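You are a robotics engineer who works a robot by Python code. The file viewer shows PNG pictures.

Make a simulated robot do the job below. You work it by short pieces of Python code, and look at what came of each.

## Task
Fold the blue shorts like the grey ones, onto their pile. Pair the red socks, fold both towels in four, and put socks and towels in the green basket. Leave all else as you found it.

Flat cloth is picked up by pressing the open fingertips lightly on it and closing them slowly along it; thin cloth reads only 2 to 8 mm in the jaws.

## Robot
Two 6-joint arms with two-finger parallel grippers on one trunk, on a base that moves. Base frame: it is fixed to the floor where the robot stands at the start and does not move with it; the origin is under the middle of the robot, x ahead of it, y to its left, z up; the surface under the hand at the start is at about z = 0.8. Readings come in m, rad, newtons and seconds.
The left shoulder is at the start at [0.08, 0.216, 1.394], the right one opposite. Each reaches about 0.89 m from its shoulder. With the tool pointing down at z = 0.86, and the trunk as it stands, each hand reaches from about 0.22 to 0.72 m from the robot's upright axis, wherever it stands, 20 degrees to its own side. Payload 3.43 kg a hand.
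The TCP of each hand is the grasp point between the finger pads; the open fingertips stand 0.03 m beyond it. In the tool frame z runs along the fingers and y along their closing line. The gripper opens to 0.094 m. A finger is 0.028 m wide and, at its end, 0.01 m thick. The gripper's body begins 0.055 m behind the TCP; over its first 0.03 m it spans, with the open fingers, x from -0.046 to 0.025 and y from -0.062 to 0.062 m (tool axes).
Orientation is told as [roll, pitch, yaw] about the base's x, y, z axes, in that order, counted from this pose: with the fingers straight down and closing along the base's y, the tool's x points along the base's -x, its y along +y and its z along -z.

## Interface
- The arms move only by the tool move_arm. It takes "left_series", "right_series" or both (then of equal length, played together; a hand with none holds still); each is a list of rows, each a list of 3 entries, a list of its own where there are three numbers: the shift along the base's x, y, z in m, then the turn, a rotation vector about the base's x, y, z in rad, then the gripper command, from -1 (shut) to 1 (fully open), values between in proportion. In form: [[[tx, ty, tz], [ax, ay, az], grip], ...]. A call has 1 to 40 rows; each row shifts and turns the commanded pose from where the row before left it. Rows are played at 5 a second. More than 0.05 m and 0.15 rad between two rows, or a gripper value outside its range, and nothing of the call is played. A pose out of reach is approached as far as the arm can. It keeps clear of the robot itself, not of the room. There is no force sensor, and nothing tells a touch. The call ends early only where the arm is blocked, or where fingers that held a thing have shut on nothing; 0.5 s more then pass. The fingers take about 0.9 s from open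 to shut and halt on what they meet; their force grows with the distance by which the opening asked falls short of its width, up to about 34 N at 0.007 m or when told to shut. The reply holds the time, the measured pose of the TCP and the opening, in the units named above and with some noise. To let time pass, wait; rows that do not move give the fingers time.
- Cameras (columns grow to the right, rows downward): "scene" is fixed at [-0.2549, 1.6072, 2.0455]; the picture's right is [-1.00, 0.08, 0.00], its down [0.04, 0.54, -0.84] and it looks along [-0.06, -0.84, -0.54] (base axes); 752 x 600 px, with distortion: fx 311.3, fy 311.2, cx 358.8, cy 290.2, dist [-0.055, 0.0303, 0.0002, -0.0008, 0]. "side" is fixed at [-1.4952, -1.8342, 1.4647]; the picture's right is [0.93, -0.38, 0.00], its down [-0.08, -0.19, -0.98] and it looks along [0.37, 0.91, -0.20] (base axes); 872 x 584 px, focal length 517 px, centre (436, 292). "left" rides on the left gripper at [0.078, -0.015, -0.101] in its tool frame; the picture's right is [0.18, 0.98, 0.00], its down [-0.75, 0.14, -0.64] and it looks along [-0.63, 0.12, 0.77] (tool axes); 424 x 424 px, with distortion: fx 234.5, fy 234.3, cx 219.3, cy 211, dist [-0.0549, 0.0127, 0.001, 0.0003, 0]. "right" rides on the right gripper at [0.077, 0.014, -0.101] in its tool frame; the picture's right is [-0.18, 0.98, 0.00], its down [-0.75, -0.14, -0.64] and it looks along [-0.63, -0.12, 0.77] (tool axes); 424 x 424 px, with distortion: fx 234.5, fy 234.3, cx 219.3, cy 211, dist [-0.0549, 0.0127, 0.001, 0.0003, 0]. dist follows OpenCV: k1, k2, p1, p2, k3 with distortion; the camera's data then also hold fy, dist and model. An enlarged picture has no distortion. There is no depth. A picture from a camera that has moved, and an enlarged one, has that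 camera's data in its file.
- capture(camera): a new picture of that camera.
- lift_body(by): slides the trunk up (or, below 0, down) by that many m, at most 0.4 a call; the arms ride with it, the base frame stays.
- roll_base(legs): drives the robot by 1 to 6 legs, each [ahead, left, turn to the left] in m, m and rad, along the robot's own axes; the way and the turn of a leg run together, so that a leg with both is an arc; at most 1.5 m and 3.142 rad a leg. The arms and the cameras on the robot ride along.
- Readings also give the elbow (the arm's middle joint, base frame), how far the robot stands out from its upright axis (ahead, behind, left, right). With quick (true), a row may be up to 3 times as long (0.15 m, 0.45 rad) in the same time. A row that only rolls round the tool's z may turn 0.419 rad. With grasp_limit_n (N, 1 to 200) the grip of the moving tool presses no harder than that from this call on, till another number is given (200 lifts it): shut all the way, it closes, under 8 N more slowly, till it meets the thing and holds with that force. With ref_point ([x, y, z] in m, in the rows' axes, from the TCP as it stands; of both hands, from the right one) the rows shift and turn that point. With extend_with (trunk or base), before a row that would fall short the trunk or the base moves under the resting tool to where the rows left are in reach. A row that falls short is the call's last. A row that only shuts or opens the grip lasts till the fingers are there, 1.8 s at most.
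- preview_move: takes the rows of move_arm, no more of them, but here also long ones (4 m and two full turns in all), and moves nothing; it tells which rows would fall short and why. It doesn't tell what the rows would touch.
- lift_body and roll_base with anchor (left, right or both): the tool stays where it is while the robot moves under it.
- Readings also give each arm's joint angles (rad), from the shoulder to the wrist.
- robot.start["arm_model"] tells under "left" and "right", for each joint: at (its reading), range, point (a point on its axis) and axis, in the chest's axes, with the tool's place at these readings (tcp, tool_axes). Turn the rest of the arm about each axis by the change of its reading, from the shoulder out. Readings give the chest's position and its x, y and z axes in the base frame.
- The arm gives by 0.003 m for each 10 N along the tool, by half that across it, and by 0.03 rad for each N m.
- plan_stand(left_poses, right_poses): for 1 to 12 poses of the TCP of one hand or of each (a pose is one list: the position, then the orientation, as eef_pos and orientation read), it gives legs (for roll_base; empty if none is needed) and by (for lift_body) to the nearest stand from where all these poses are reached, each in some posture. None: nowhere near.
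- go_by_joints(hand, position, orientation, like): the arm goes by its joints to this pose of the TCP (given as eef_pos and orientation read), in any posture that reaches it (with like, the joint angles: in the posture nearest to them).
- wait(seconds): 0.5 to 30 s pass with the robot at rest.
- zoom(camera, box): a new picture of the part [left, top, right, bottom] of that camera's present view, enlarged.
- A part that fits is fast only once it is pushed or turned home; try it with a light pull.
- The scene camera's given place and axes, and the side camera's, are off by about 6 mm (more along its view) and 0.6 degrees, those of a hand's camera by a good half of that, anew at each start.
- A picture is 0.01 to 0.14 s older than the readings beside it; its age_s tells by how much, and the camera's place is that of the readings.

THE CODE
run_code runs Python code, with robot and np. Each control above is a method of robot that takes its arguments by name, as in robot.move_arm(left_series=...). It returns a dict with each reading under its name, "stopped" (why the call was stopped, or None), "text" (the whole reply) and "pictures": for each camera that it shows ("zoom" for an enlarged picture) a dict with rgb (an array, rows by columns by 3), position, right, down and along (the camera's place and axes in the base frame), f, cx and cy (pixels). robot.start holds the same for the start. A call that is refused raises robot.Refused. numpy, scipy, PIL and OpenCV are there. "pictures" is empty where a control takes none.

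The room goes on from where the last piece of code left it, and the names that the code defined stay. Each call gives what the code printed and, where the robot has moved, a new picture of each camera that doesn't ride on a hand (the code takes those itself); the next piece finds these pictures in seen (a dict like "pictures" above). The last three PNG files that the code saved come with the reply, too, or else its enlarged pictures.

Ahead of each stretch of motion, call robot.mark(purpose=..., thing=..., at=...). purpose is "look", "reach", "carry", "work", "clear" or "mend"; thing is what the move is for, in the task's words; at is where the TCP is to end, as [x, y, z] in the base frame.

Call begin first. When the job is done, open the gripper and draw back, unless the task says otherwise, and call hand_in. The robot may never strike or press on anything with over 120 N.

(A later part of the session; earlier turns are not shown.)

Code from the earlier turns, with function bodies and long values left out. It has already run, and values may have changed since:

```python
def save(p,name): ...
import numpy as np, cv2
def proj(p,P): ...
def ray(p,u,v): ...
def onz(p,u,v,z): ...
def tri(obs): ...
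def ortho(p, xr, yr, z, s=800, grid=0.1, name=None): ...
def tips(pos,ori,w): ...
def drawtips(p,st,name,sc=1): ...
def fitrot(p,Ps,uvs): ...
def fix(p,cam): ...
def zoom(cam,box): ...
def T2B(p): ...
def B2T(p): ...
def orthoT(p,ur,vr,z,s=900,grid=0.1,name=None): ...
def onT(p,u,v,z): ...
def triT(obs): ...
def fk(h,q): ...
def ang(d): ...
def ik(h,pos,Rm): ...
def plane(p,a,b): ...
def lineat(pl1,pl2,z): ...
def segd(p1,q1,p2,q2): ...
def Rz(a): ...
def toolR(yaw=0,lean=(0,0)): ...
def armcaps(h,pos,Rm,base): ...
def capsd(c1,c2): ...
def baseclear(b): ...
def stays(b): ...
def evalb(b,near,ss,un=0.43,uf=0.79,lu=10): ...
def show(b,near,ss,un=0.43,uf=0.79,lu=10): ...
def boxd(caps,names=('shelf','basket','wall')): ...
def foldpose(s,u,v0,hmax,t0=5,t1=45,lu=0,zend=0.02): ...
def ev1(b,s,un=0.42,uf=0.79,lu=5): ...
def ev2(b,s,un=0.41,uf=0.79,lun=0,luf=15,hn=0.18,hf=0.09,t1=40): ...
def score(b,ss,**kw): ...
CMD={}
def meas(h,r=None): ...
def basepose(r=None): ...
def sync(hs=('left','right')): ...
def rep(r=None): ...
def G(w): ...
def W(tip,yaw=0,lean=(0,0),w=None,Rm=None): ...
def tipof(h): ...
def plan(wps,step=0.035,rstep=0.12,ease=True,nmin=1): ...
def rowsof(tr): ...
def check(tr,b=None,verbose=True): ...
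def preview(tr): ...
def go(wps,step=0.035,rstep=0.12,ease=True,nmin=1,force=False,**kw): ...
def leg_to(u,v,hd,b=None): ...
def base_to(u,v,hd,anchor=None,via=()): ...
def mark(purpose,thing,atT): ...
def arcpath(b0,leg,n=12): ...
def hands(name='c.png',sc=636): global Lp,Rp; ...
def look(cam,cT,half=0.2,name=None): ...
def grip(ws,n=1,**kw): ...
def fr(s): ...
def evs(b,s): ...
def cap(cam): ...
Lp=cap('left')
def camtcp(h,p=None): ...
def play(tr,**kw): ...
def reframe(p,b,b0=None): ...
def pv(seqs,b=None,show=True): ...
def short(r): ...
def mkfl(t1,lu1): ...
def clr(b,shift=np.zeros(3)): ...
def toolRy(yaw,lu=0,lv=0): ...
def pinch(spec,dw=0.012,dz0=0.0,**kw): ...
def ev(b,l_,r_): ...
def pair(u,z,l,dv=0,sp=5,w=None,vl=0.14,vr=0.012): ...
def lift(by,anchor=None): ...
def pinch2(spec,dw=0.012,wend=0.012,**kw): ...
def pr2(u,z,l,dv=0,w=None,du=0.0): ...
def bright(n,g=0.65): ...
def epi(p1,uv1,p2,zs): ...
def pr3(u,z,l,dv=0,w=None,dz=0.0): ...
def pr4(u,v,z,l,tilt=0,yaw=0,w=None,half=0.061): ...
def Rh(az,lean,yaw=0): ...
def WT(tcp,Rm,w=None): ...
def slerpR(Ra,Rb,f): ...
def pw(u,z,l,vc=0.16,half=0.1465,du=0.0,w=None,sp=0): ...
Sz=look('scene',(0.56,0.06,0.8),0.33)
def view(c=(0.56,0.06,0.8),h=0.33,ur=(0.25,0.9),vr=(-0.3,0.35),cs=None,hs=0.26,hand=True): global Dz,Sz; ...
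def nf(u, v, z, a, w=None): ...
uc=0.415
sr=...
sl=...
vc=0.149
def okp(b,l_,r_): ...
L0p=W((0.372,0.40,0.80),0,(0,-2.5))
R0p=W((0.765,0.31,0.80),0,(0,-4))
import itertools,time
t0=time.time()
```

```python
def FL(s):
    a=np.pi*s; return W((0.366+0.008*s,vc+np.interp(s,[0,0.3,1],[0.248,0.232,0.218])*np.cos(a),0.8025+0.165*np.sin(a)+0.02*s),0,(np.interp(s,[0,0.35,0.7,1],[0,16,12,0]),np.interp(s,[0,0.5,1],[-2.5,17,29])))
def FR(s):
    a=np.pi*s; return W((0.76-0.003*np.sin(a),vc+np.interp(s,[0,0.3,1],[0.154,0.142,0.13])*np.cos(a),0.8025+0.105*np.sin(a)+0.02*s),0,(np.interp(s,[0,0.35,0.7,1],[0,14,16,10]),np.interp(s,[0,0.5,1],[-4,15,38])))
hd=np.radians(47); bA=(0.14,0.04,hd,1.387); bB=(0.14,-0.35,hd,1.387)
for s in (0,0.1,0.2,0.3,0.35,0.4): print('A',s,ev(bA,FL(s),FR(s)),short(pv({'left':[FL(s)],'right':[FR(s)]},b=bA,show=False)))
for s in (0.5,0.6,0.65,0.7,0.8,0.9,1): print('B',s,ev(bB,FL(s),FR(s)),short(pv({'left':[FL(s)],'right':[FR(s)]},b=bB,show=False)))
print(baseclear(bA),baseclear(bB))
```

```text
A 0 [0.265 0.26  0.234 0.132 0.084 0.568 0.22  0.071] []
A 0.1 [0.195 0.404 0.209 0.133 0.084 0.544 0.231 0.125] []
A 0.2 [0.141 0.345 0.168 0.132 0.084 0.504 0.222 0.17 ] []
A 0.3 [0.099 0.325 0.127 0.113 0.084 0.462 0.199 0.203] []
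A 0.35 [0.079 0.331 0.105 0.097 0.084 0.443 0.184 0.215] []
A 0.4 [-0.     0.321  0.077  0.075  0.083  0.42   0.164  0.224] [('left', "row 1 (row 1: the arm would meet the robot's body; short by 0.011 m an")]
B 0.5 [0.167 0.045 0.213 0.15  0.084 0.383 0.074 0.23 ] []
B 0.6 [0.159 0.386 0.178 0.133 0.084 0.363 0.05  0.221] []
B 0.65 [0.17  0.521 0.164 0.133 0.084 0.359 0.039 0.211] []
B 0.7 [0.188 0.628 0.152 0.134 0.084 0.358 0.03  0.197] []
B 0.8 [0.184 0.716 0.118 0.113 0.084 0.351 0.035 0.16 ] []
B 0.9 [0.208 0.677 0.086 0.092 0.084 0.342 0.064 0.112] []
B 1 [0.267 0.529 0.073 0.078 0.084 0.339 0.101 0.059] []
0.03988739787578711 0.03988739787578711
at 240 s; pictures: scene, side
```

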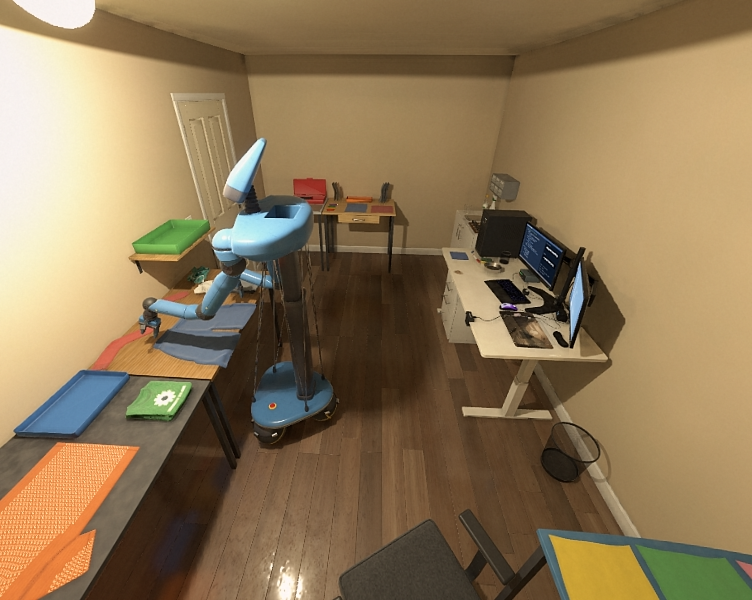

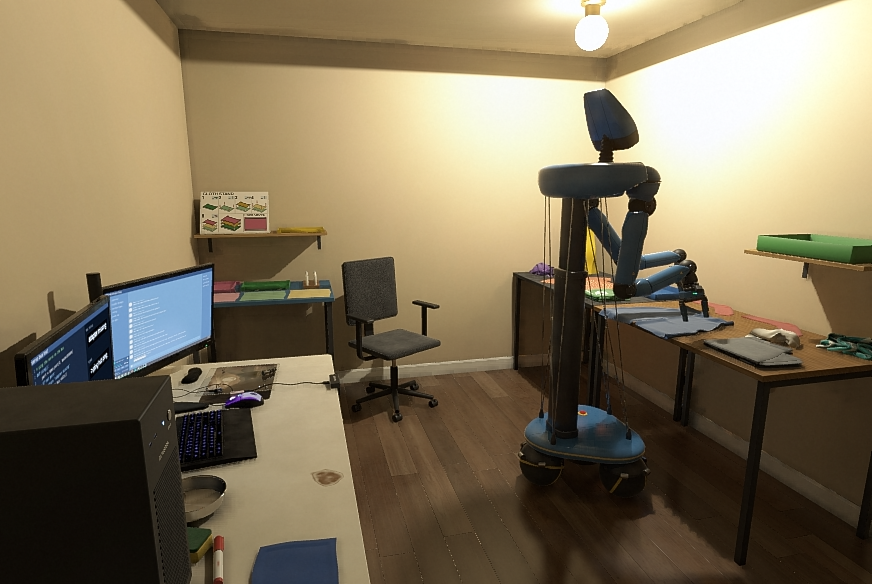

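```python
mark('reach','side seam of the blue shorts',(0.366,0.407,0.83))
base_to(0.135,0.025,47)
sl=[W((0.42,0.50,0.90),-20,(4,6),0.062),W((0.366,0.409,0.86),0,(0,-2.5),0.062)]
sr=[W((0.68,0.22,0.895),60,(8,0),0.06),W((0.76,0.312,0.86),0,(0,-4),0.055)]
print(short(pv({'left':sl,'right':sr},show=False)))
r=go({'left':sl,'right':sr},step=0.04,rstep=0.14)
view(c=(0.56,0.15,0.8),h=0.42,vr=(-0.25,0.55),hs=0.33)
```

```text
t 243.3 stopped: None  base u 0.131 v 0.026 hd 46.7 chest 1.387
  left tcp [0.4888 0.636  0.9119] err [0. 0. 0.] rot err 0.000 z [ 0.26  0.27 -0.93] w 0.0608
  right tcp [0.5741 0.1016 0.9082] err [0. 0. 0.] rot err 0.000 z [ 0.24 -0.05 -0.97] w 0.0888
[]
rows 18 {'ml': (0.086, 15), 'mr': (0.112, 6), 'arms': (0.22, 10), 'stay': (0.029, 1), 'box': (0.212, 0), 'low': (0.127, 18)}
t 247.8 stopped: None  base u 0.131 v 0.026 hd 46.7 chest 1.387
  left tcp [0.3658 0.4106 0.89  ] err [-0.0002  0.0003  0.    ] rot err 0.004 z [-0.   -0.04 -1.  ] w 0.0608
  right tcp [0.7605 0.3148 0.8898] err [ 0.0005  0.0007 -0.0001] rot err 0.007 z [ 0.   -0.07 -1.  ] w 0.0560
at 248 s; pictures: scene, side, a.png, b.png, c.png
```

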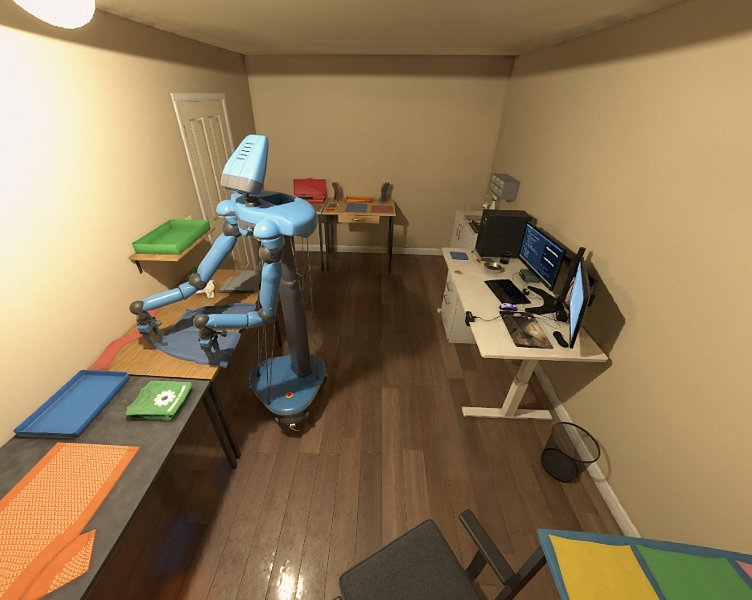

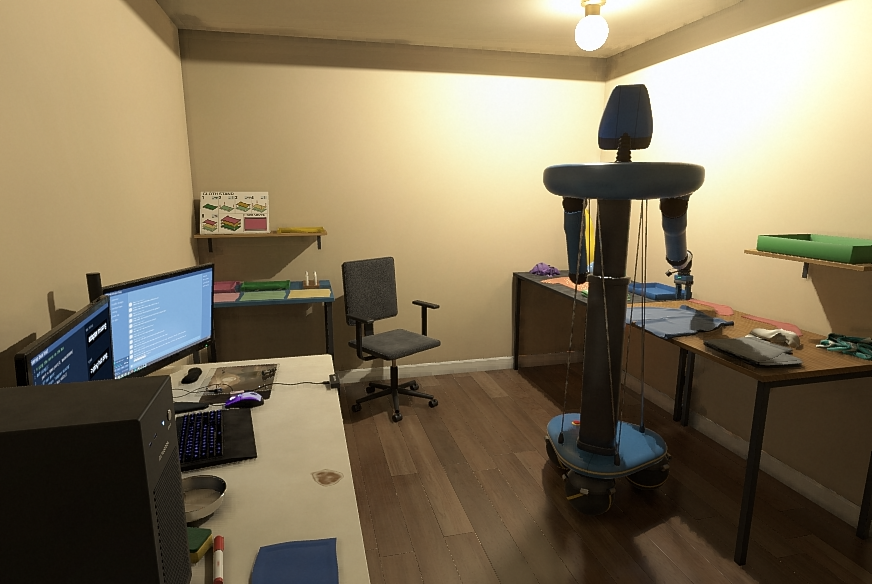

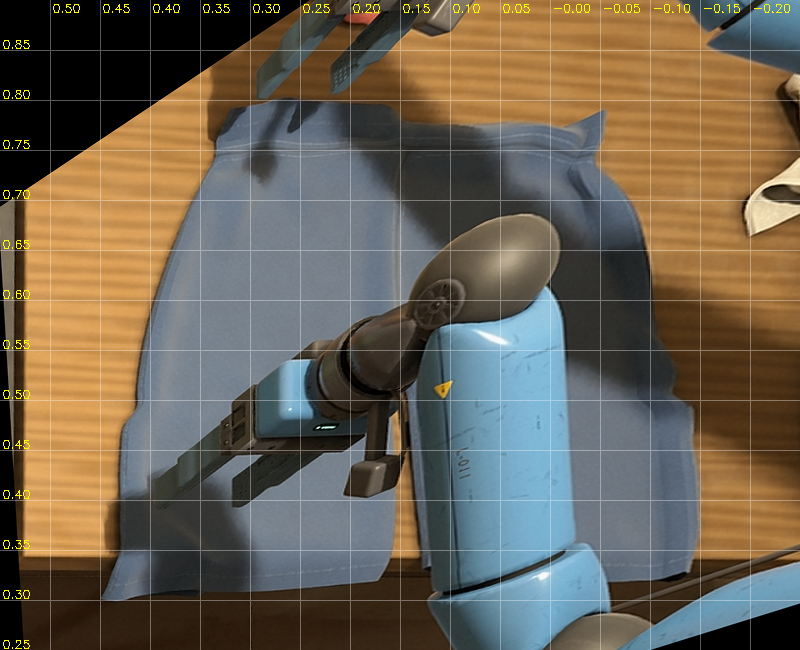

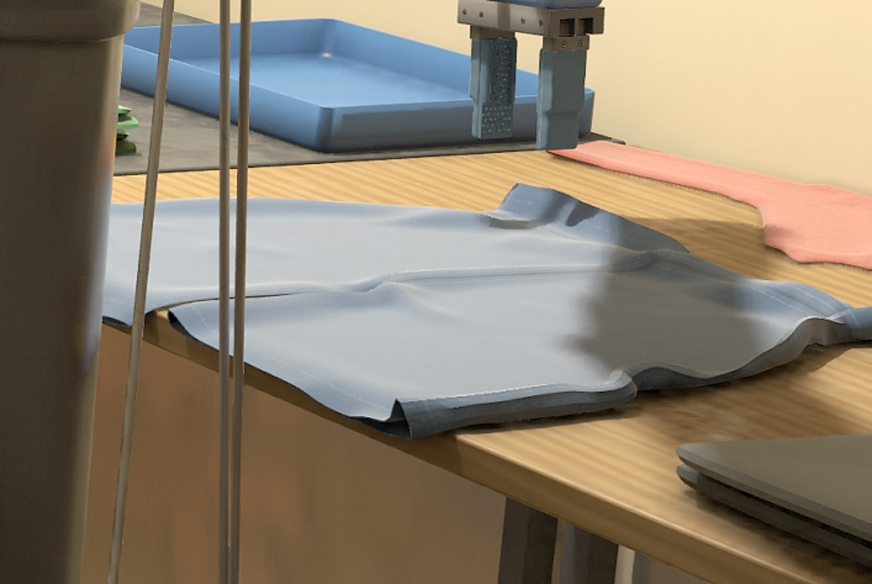

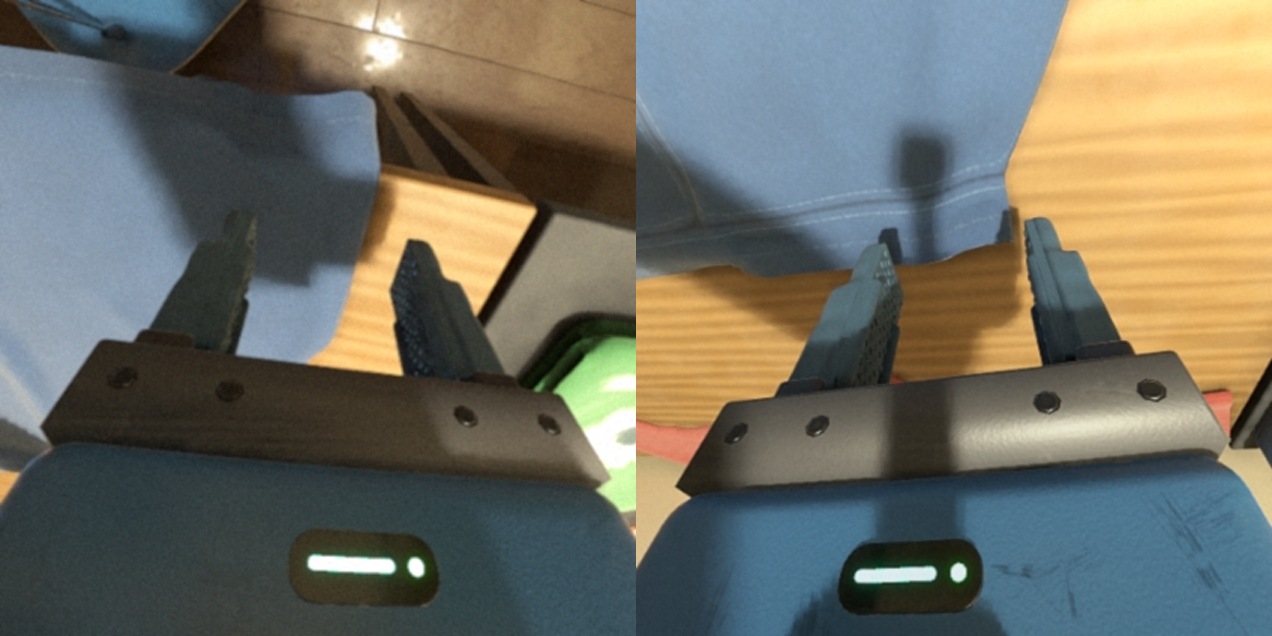

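```python
k=424/636
print('L',[onT(Lp,x*k,y*k,0.805).round(4) for x,y in [(380,165),(372,210),(360,255),(345,300)]])
print('R',[onT(Rp,(x-636)*k,y*k,z).round(4) for x,y,z in [(1004,175,0.805),(1008,205,0.81),(1012,240,0.82),(1030,100,0.805),(695,220,0.81),(920,262,0.825)]])
```

```text
L [array([0.3372, 0.4303, 0.805 ]), array([0.3613, 0.4325, 0.805 ]), array([0.3902, 0.4328, 0.805 ]), array([0.4251, 0.4312, 0.805 ])]
R [array([0.7449, 0.3347, 0.805 ]), array([0.7592, 0.3352, 0.81  ]), array([0.7746, 0.3355, 0.82  ]), array([0.7127, 0.3501, 0.805 ]), array([0.739, 0.152, 0.81 ]), array([0.7783, 0.2845, 0.825 ])]
at 248 s; pictures: none, as the robot has not moved
```

```python
r=go({'left':[W((0.366,0.408,0.8012),0,(0,-2.5),0.062)],'right':[W((0.758,0.3145,0.802),0,(0,-4),0.055)]},step=0.025)
r=pinch2({'left':W((0.366,0.397,0.8005),0,(0,-2.5)),'right':W((0.758,0.305,0.8008),0,(0,-4))},dw=0.012)
view(c=(0.56,0.15,0.8),h=0.42,vr=(-0.25,0.55),hs=0.33)
```

```text
rows 4 {'ml': (0.095, 0), 'mr': (0.102, 4), 'arms': (0.237, 1), 'stay': (0.084, 4), 'box': (0.218, 4), 'low': (0.069, 4)}
t 249.1 stopped: None  base u 0.131 v 0.026 hd 46.7 chest 1.387
  left tcp [0.3659 0.4096 0.8317] err [-0.0001  0.0003  0.0005] rot err 0.004 z [-0.   -0.04 -1.  ] w 0.0608
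  right tcp [0.7582 0.3175 0.8322] err [0.0002 0.0009 0.0003] rot err 0.006 z [ 0.   -0.07 -1.  ] w 0.0560
t 256.1 stopped: None  base u 0.131 v 0.026 hd 46.7 chest 1.387
  left tcp [0.366  0.3986 0.8319] err [-0.      0.0003  0.0014] rot err 0.007 z [ 0.   -0.05 -1.  ] w 0.0044
  right tcp [0.7584 0.3077 0.8323] err [0.0004 0.0006 0.0016] rot err 0.005 z [ 0.   -0.07 -1.  ] w 0.0052
at 256 s; pictures: scene, side, a.png, b.png, c.png
```

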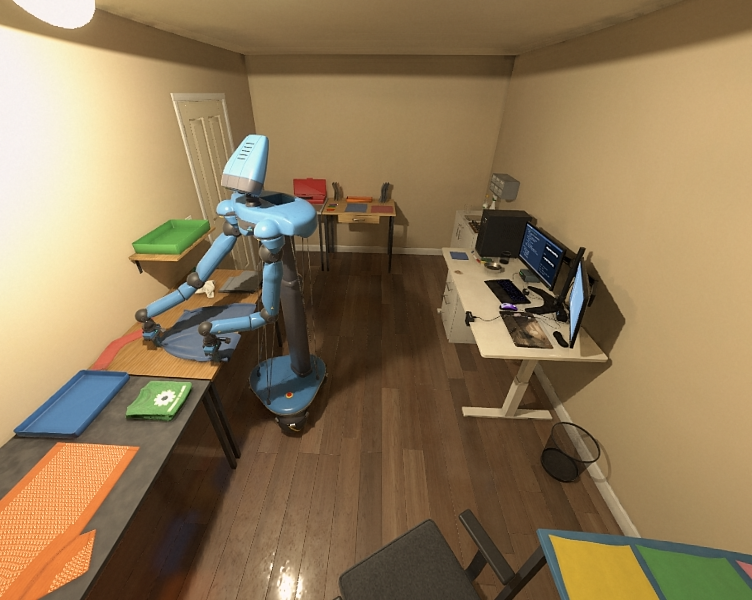

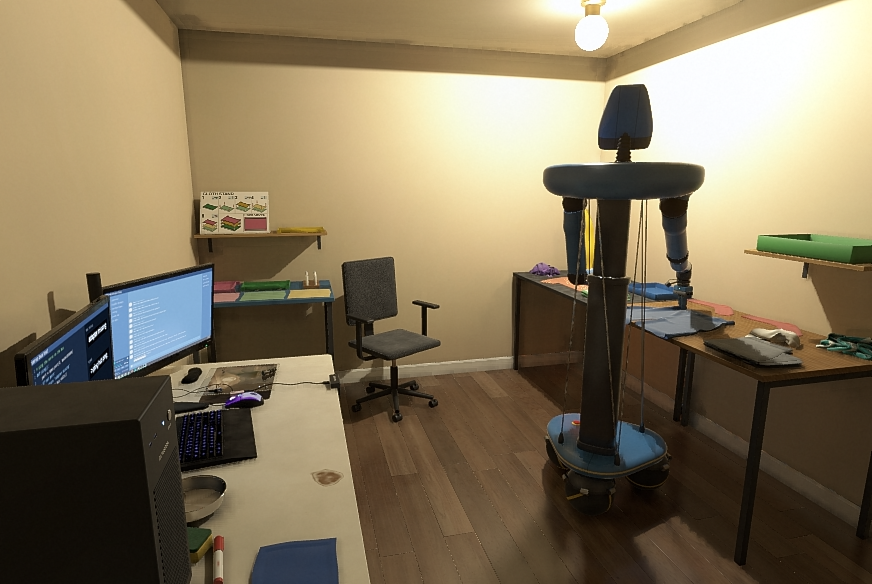

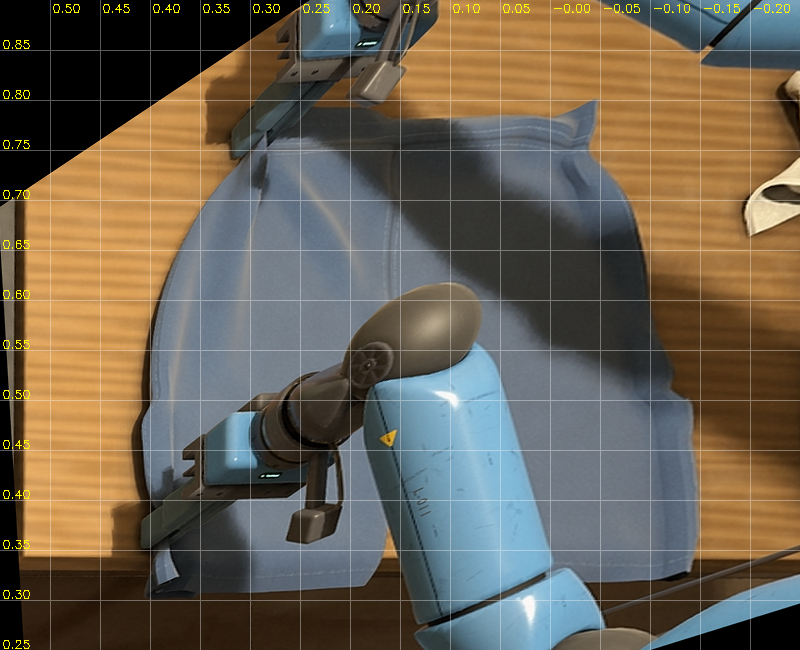

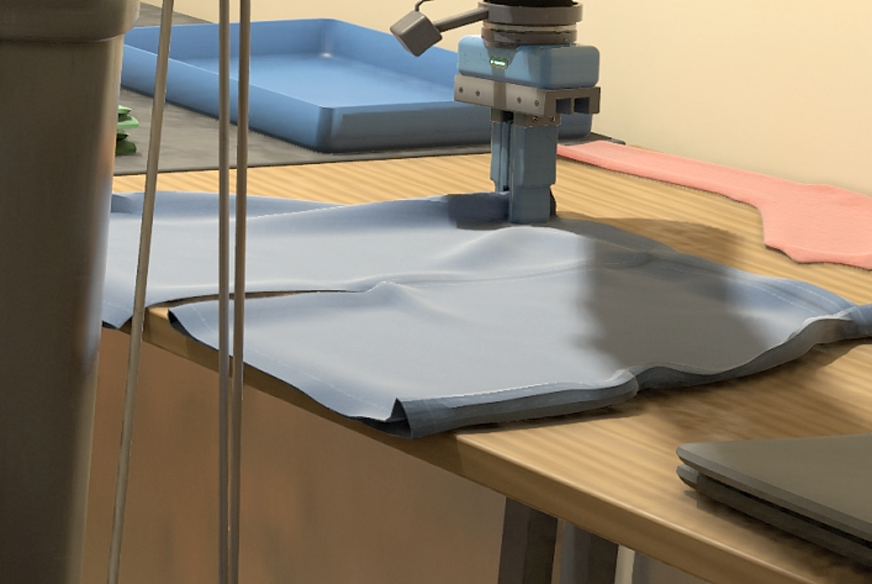

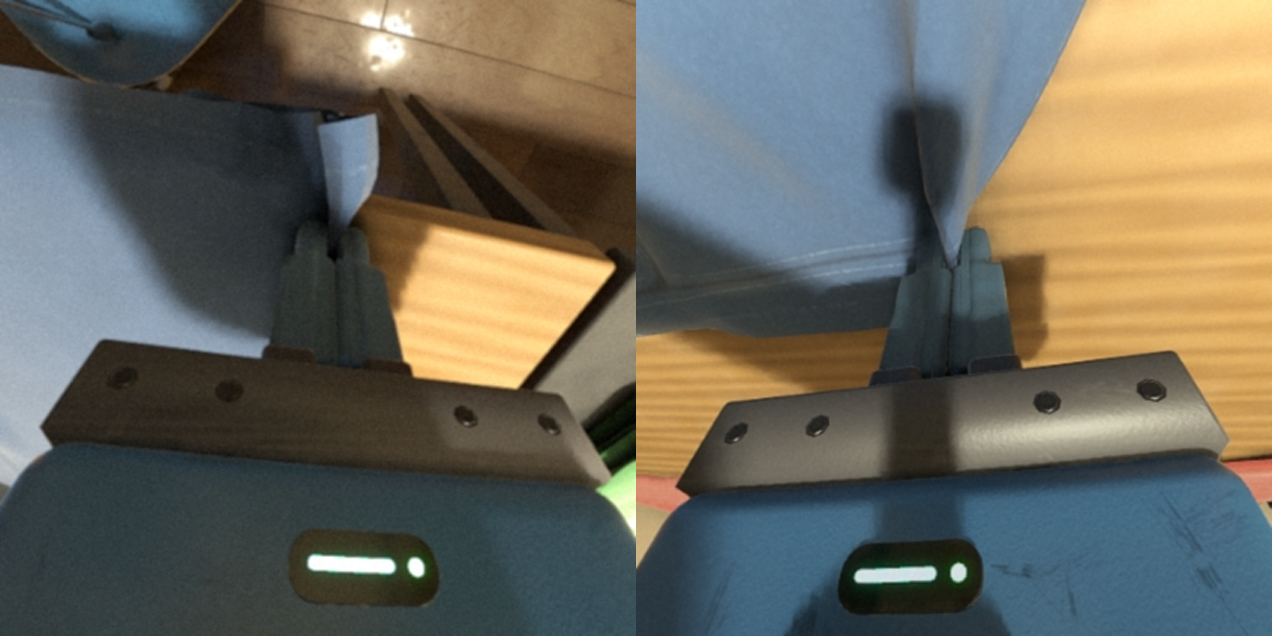

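```python
vc=0.154
mark('work','fold the blue shorts leg on leg',(0.372,-0.08,0.85))
sl=[W((0.366,0.388,0.85),0,(4,1)),W((0.368,0.345,0.91),0,(11,7)),W((0.369,0.285,0.945),0,(16,12))]
sr=[W((0.758,0.299,0.83),0,(4,0)),W((0.757,0.281,0.862),0,(10,6)),W((0.756,0.252,0.885),0,(14,13))]
print(short(pv({'left':sl,'right':sr},show=False)))
r=go({'left':sl,'right':sr},step=0.03)
view(c=(0.56,0.15,0.85),h=0.42,vr=(-0.25,0.55),hs=0.33); save(Sz,'a.png')
```

```text
[]
rows 8 {'ml': (0.148, 8), 'mr': (0.141, 0), 'arms': (0.129, 8), 'stay': (0.084, 8), 'box': (0.202, 8), 'low': (0.068, 0)}
t 258.2 stopped: None  base u 0.131 v 0.026 hd 46.7 chest 1.387
  left tcp [0.3606 0.2787 0.9735] err [-0.0002 -0.0002  0.0003] rot err 0.002 z [ 0.27  0.2  -0.94] w 0.0040
  right tcp [0.7482 0.2459 0.9137] err [-0.0006  0.0006  0.0004] rot err 0.005 z [ 0.24  0.22 -0.95] w 0.0048
at 259 s; pictures: scene, side, b.png, c.png, a.png
```

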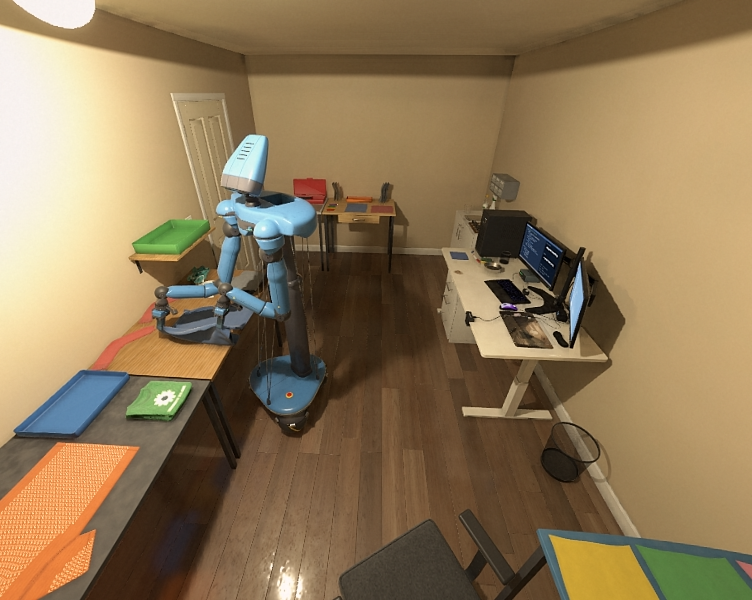

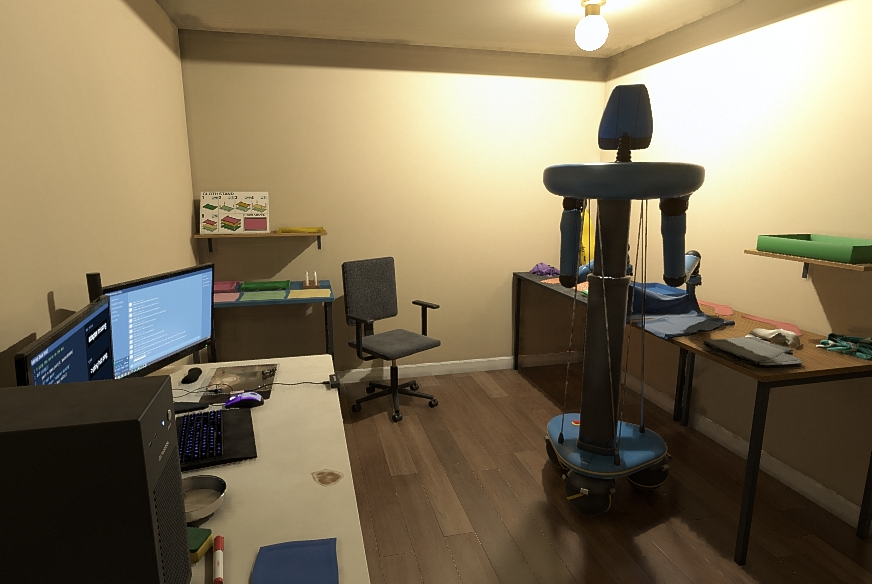

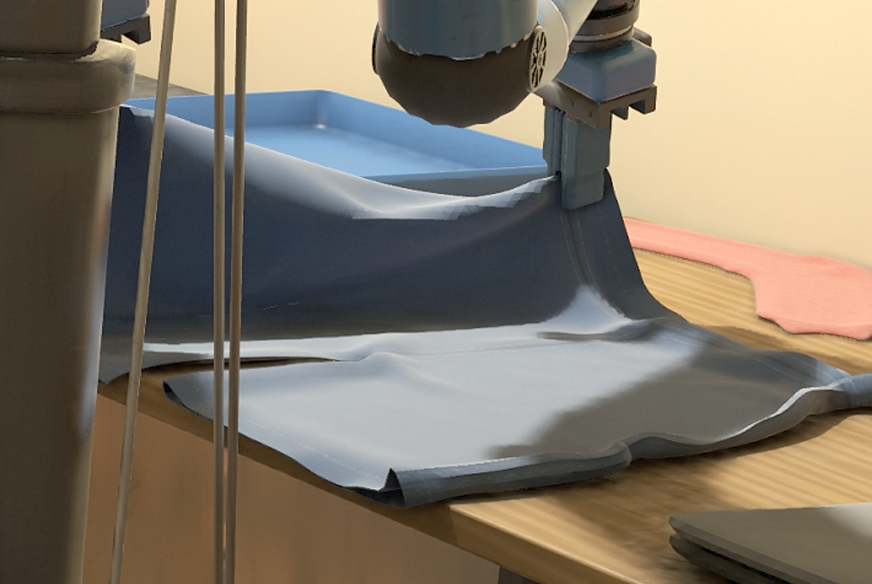

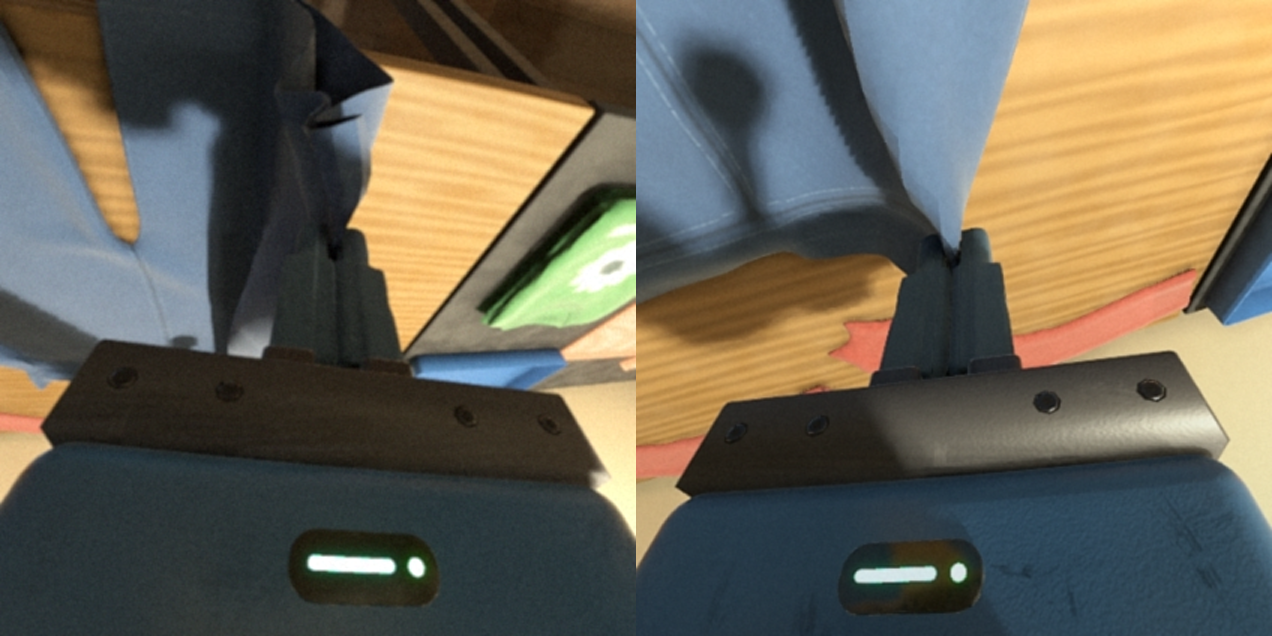

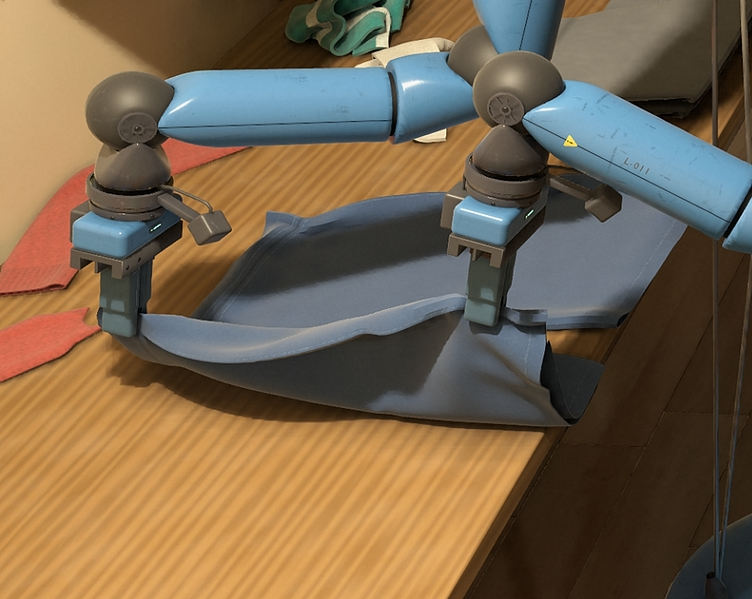

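```python
b=basepose(); base_to(b[0],b[1]-0.195,np.degrees(b[2]))
print(tipof('left'),tipof('right'))
for v in (-0.22,-0.28,-0.35): print(v,ev((0.133,v,np.radians(47),1.387),CMD['left'],CMD['right']))
view(c=(0.56,0.1,0.85),h=0.42,vr=(-0.25,0.55),hs=0.33); save(Sz,'a.png')
```

```text
t 261.1 stopped: None  base u 0.128 v -0.167 hd 46.8 chest 1.387
  left tcp [0.3605 0.0882 0.9726] err [0. 0. 0.] rot err 0.000 z [ 0.27  0.2  -0.94] w 0.0040
  right tcp [0.7486 0.0554 0.913 ] err [0. 0. 0.] rot err 0.000 z [ 0.24  0.22 -0.95] w 0.0048
[0.3687 0.0942 0.9444] [0.7558 0.062  0.8846]
-0.22 [0.18  0.505 0.159 0.133 0.084 0.381 0.052 0.203]
-0.28 [0.198 0.576 0.185 0.136 0.084 0.381 0.05  0.203]
-0.35 [0.215 0.378 0.208 0.139 0.084 0.381 0.045 0.203]
at 262 s; pictures: scene, side, b.png, c.png, a.png
```

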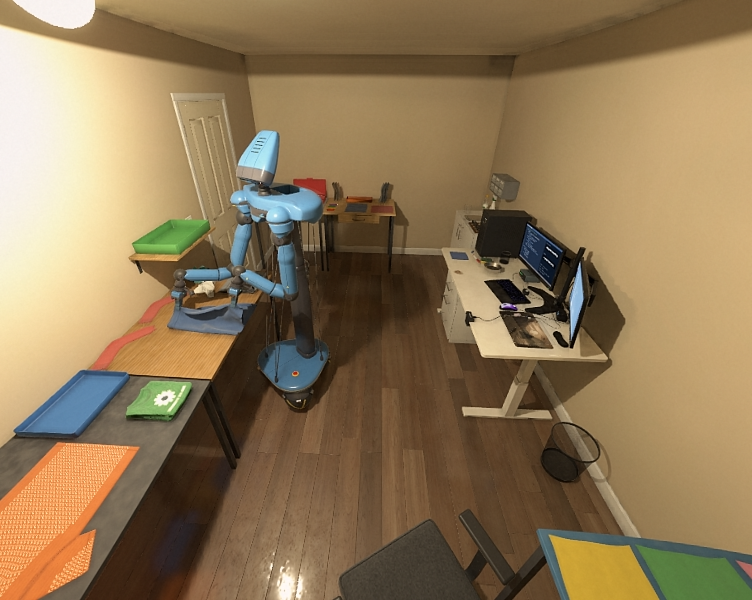

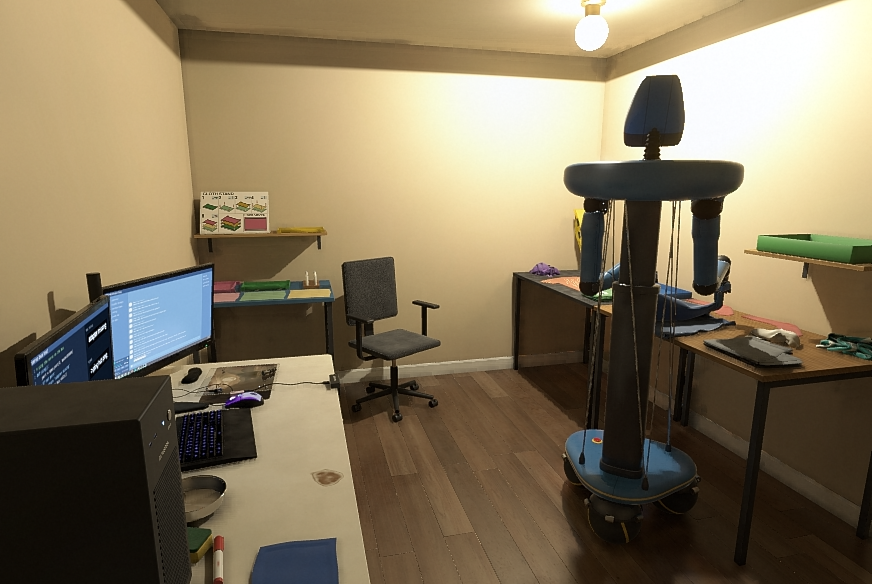

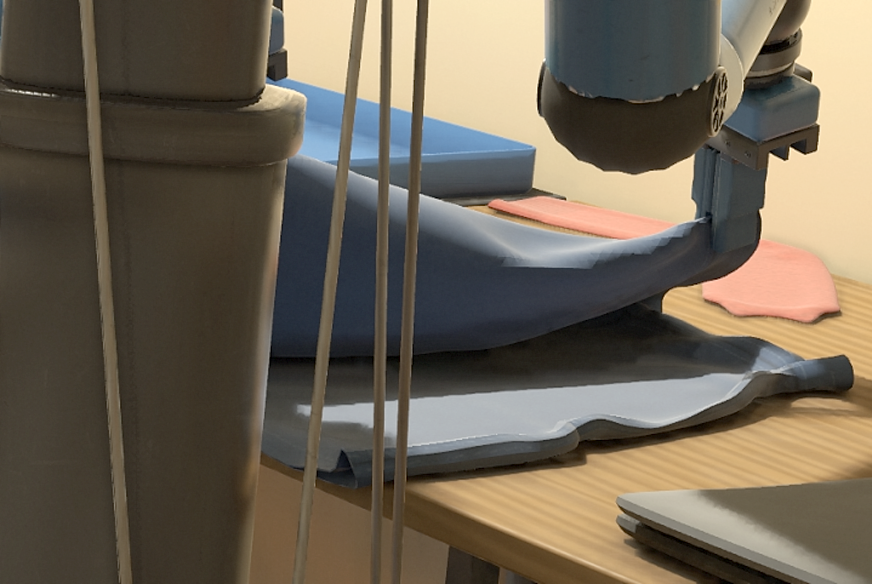

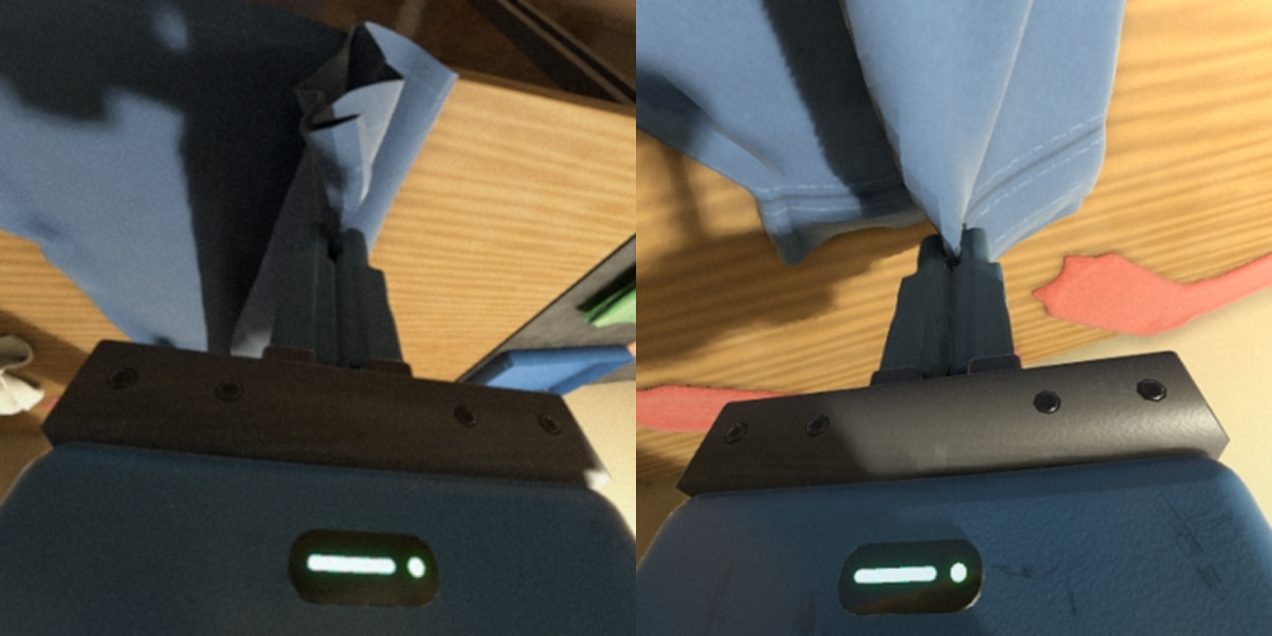

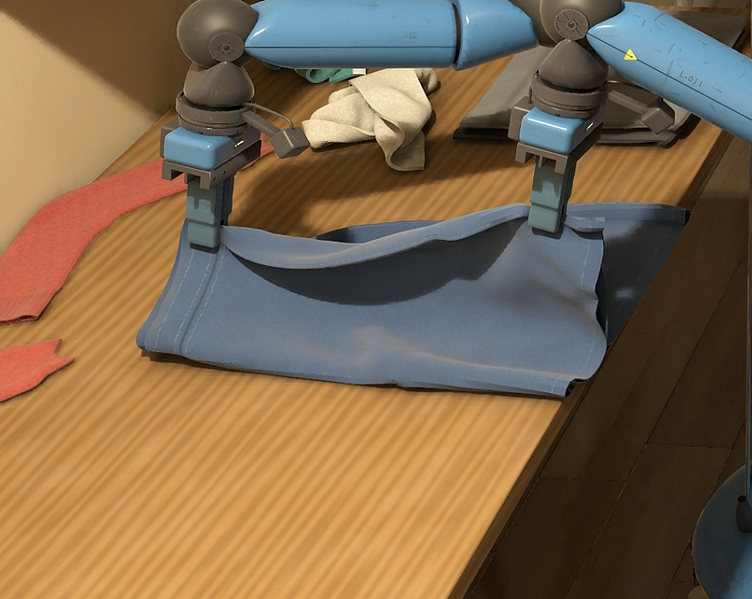

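```python
base_to(0.133,-0.352,47,anchor='both')
sl=[W((0.371,0.01,0.925),0,(13,20)),W((0.373,-0.048,0.875),0,(7,25)),W((0.375,-0.07,0.845),0,(3,28))]
sr=[W((0.757,0.047,0.872),0,(14,24)),W((0.758,0.031,0.855),0,(12,33)),W((0.758,0.022,0.838),0,(10,38))]
print(short(pv({'left':sl,'right':sr},show=False)))
r=go({'left':sl,'right':sr},step=0.028)
view(c=(0.56,0.05,0.82),h=0.36,vr=(-0.25,0.35),hs=0.3)
```

```text
t 265.8 stopped: None  base u 0.132 v -0.352 hd 47.2 chest 1.387
  left tcp [0.3602 0.0856 0.9726] err [0. 0. 0.] rot err 0.000 z [ 0.27  0.2  -0.94] w 0.0040
  right tcp [0.7483 0.0528 0.9139] err [0. 0. 0.] rot err 0.000 z [ 0.24  0.22 -0.95] w 0.0048
[]
rows 9 {'ml': (0.213, 0), 'mr': (0.388, 0), 'arms': (0.075, 9), 'stay': (0.083, 9), 'box': (0.036, 3), 'low': (0.06, 9)}
t 268.5 stopped: None  base u 0.132 v -0.352 hd 47.2 chest 1.387
  left tcp [ 0.3732 -0.0831  0.8714] err [-0.0003  0.0009 -0.    ] rot err 0.002 z [ 0.05  0.47 -0.88] w 0.0040
  right tcp [0.7526 0.0039 0.8611] err [-0.0006  0.0003 -0.0001] rot err 0.005 z [ 0.17  0.61 -0.77] w 0.0048
at 269 s; pictures: scene, side, a.png, b.png, c.png
```

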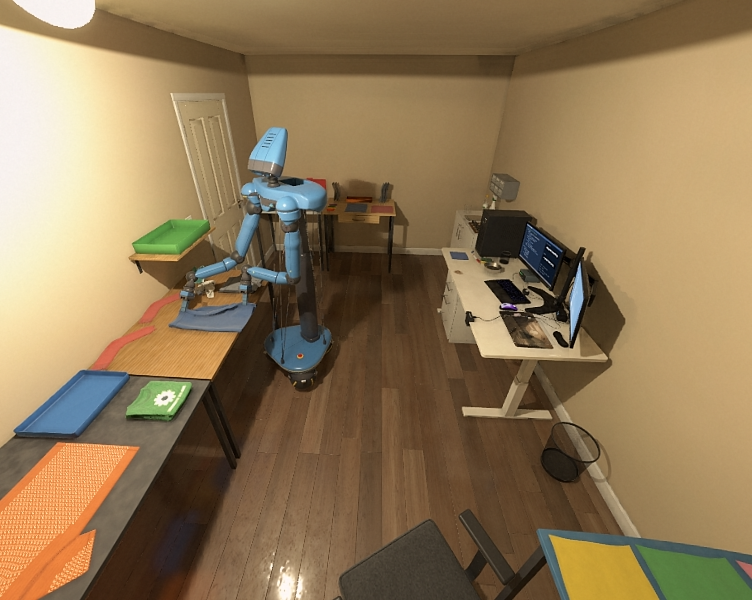

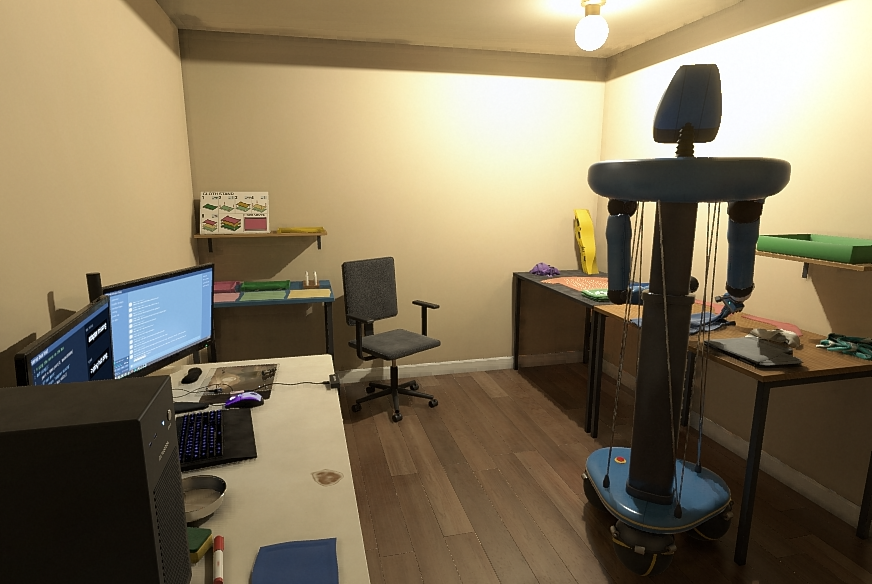

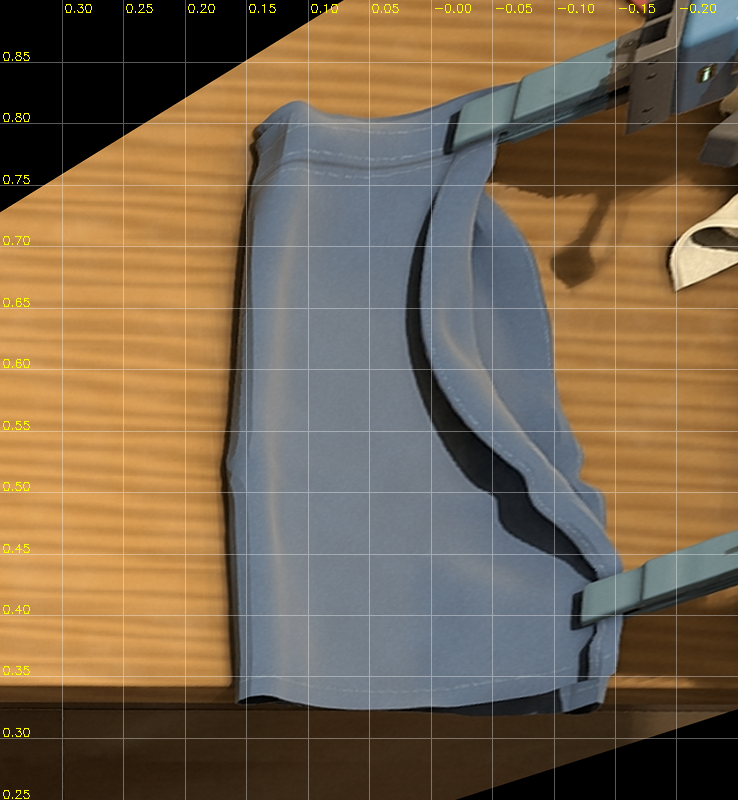

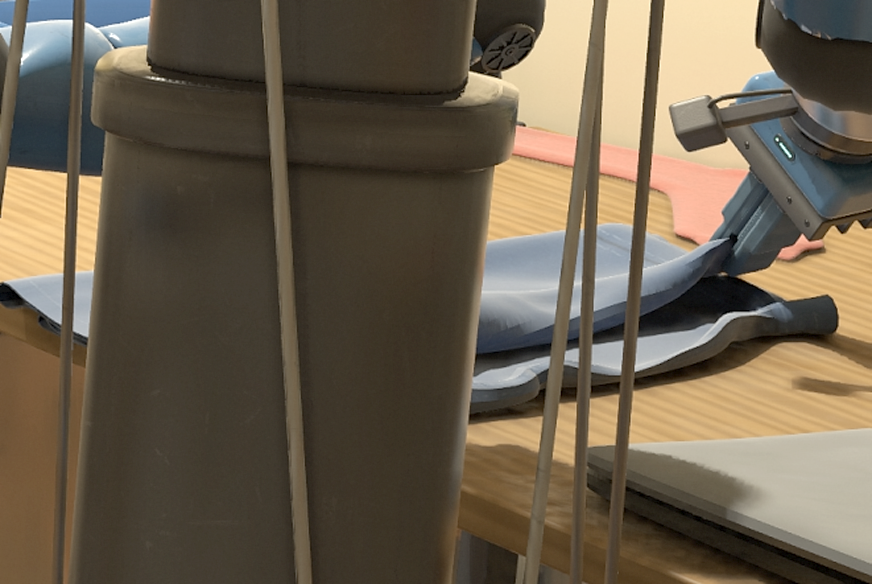

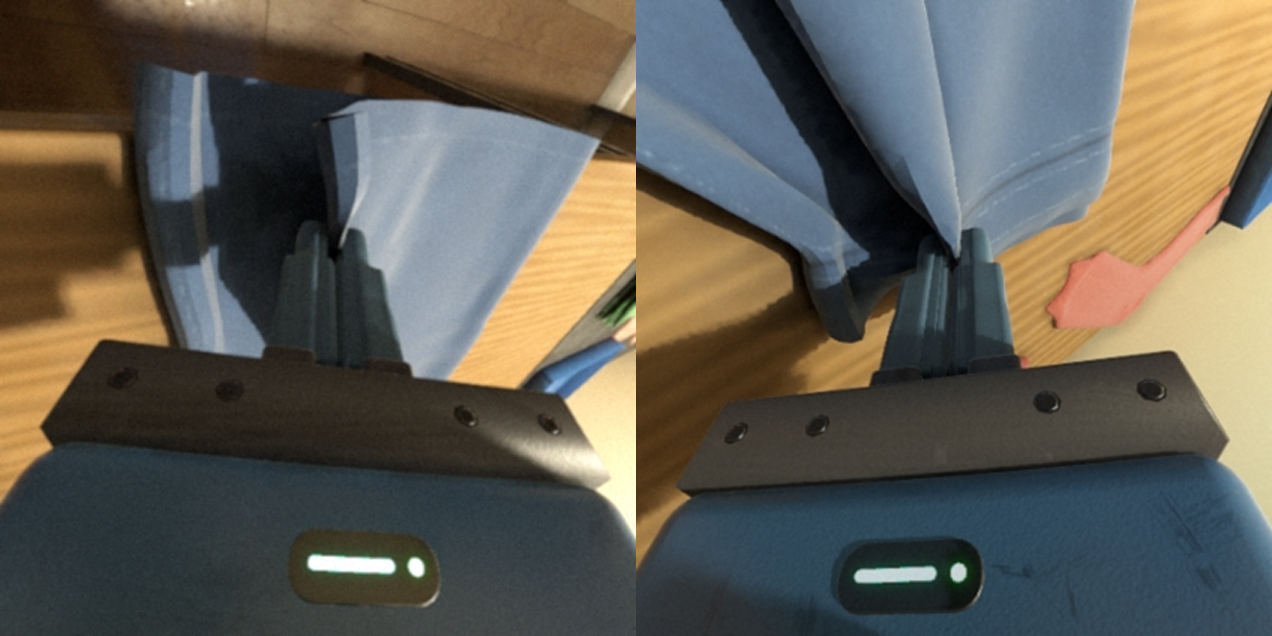

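```python
sl=[W((0.369,-0.088,0.828),0,(0,26)),W((0.369,-0.092,0.831),0,(0,15),0.045),W((0.372,-0.125,0.824),0,(0,1)),W((0.374,-0.178,0.822),0,(0,-8)),W((0.38,-0.185,0.87),0,(4,-4))]
sr=[W((0.757,0.017,0.826),0,(10,36)),W((0.757,0.012,0.831),0,(10,21),0.045),W((0.755,-0.02,0.824),0,(11,4)),W((0.752,-0.072,0.822),0,(12,-6)),W((0.735,-0.085,0.858),0,(16,-2))]
print(short(pv({'left':sl,'right':sr},show=False)))
r=go({'left':sl,'right':sr},step=0.02,rstep=0.11)
view(c=(0.56,0.05,0.82),h=0.36,vr=(-0.25,0.35),hs=0.3)
```

```text
[]
rows 13 {'ml': (0.141, 13), 'mr': (0.373, 7), 'arms': (0.045, 13), 'stay': (0.078, 2), 'box': (0.051, 13), 'low': (0.054, 2)}
t 271.7 stopped: None  base u 0.132 v -0.352 hd 47.2 chest 1.387
  left tcp [ 0.3775 -0.1824  0.8997] err [-0.0005  0.0006 -0.0002] rot err 0.005 z [ 0.07 -0.07 -1.  ] w 0.0452
  right tcp [ 0.7268 -0.084   0.8864] err [ 0.0001 -0.0001 -0.0004] rot err 0.004 z [ 0.28 -0.03 -0.96] w 0.0452
at 272 s; pictures: scene, side, a.png, b.png, c.png
```

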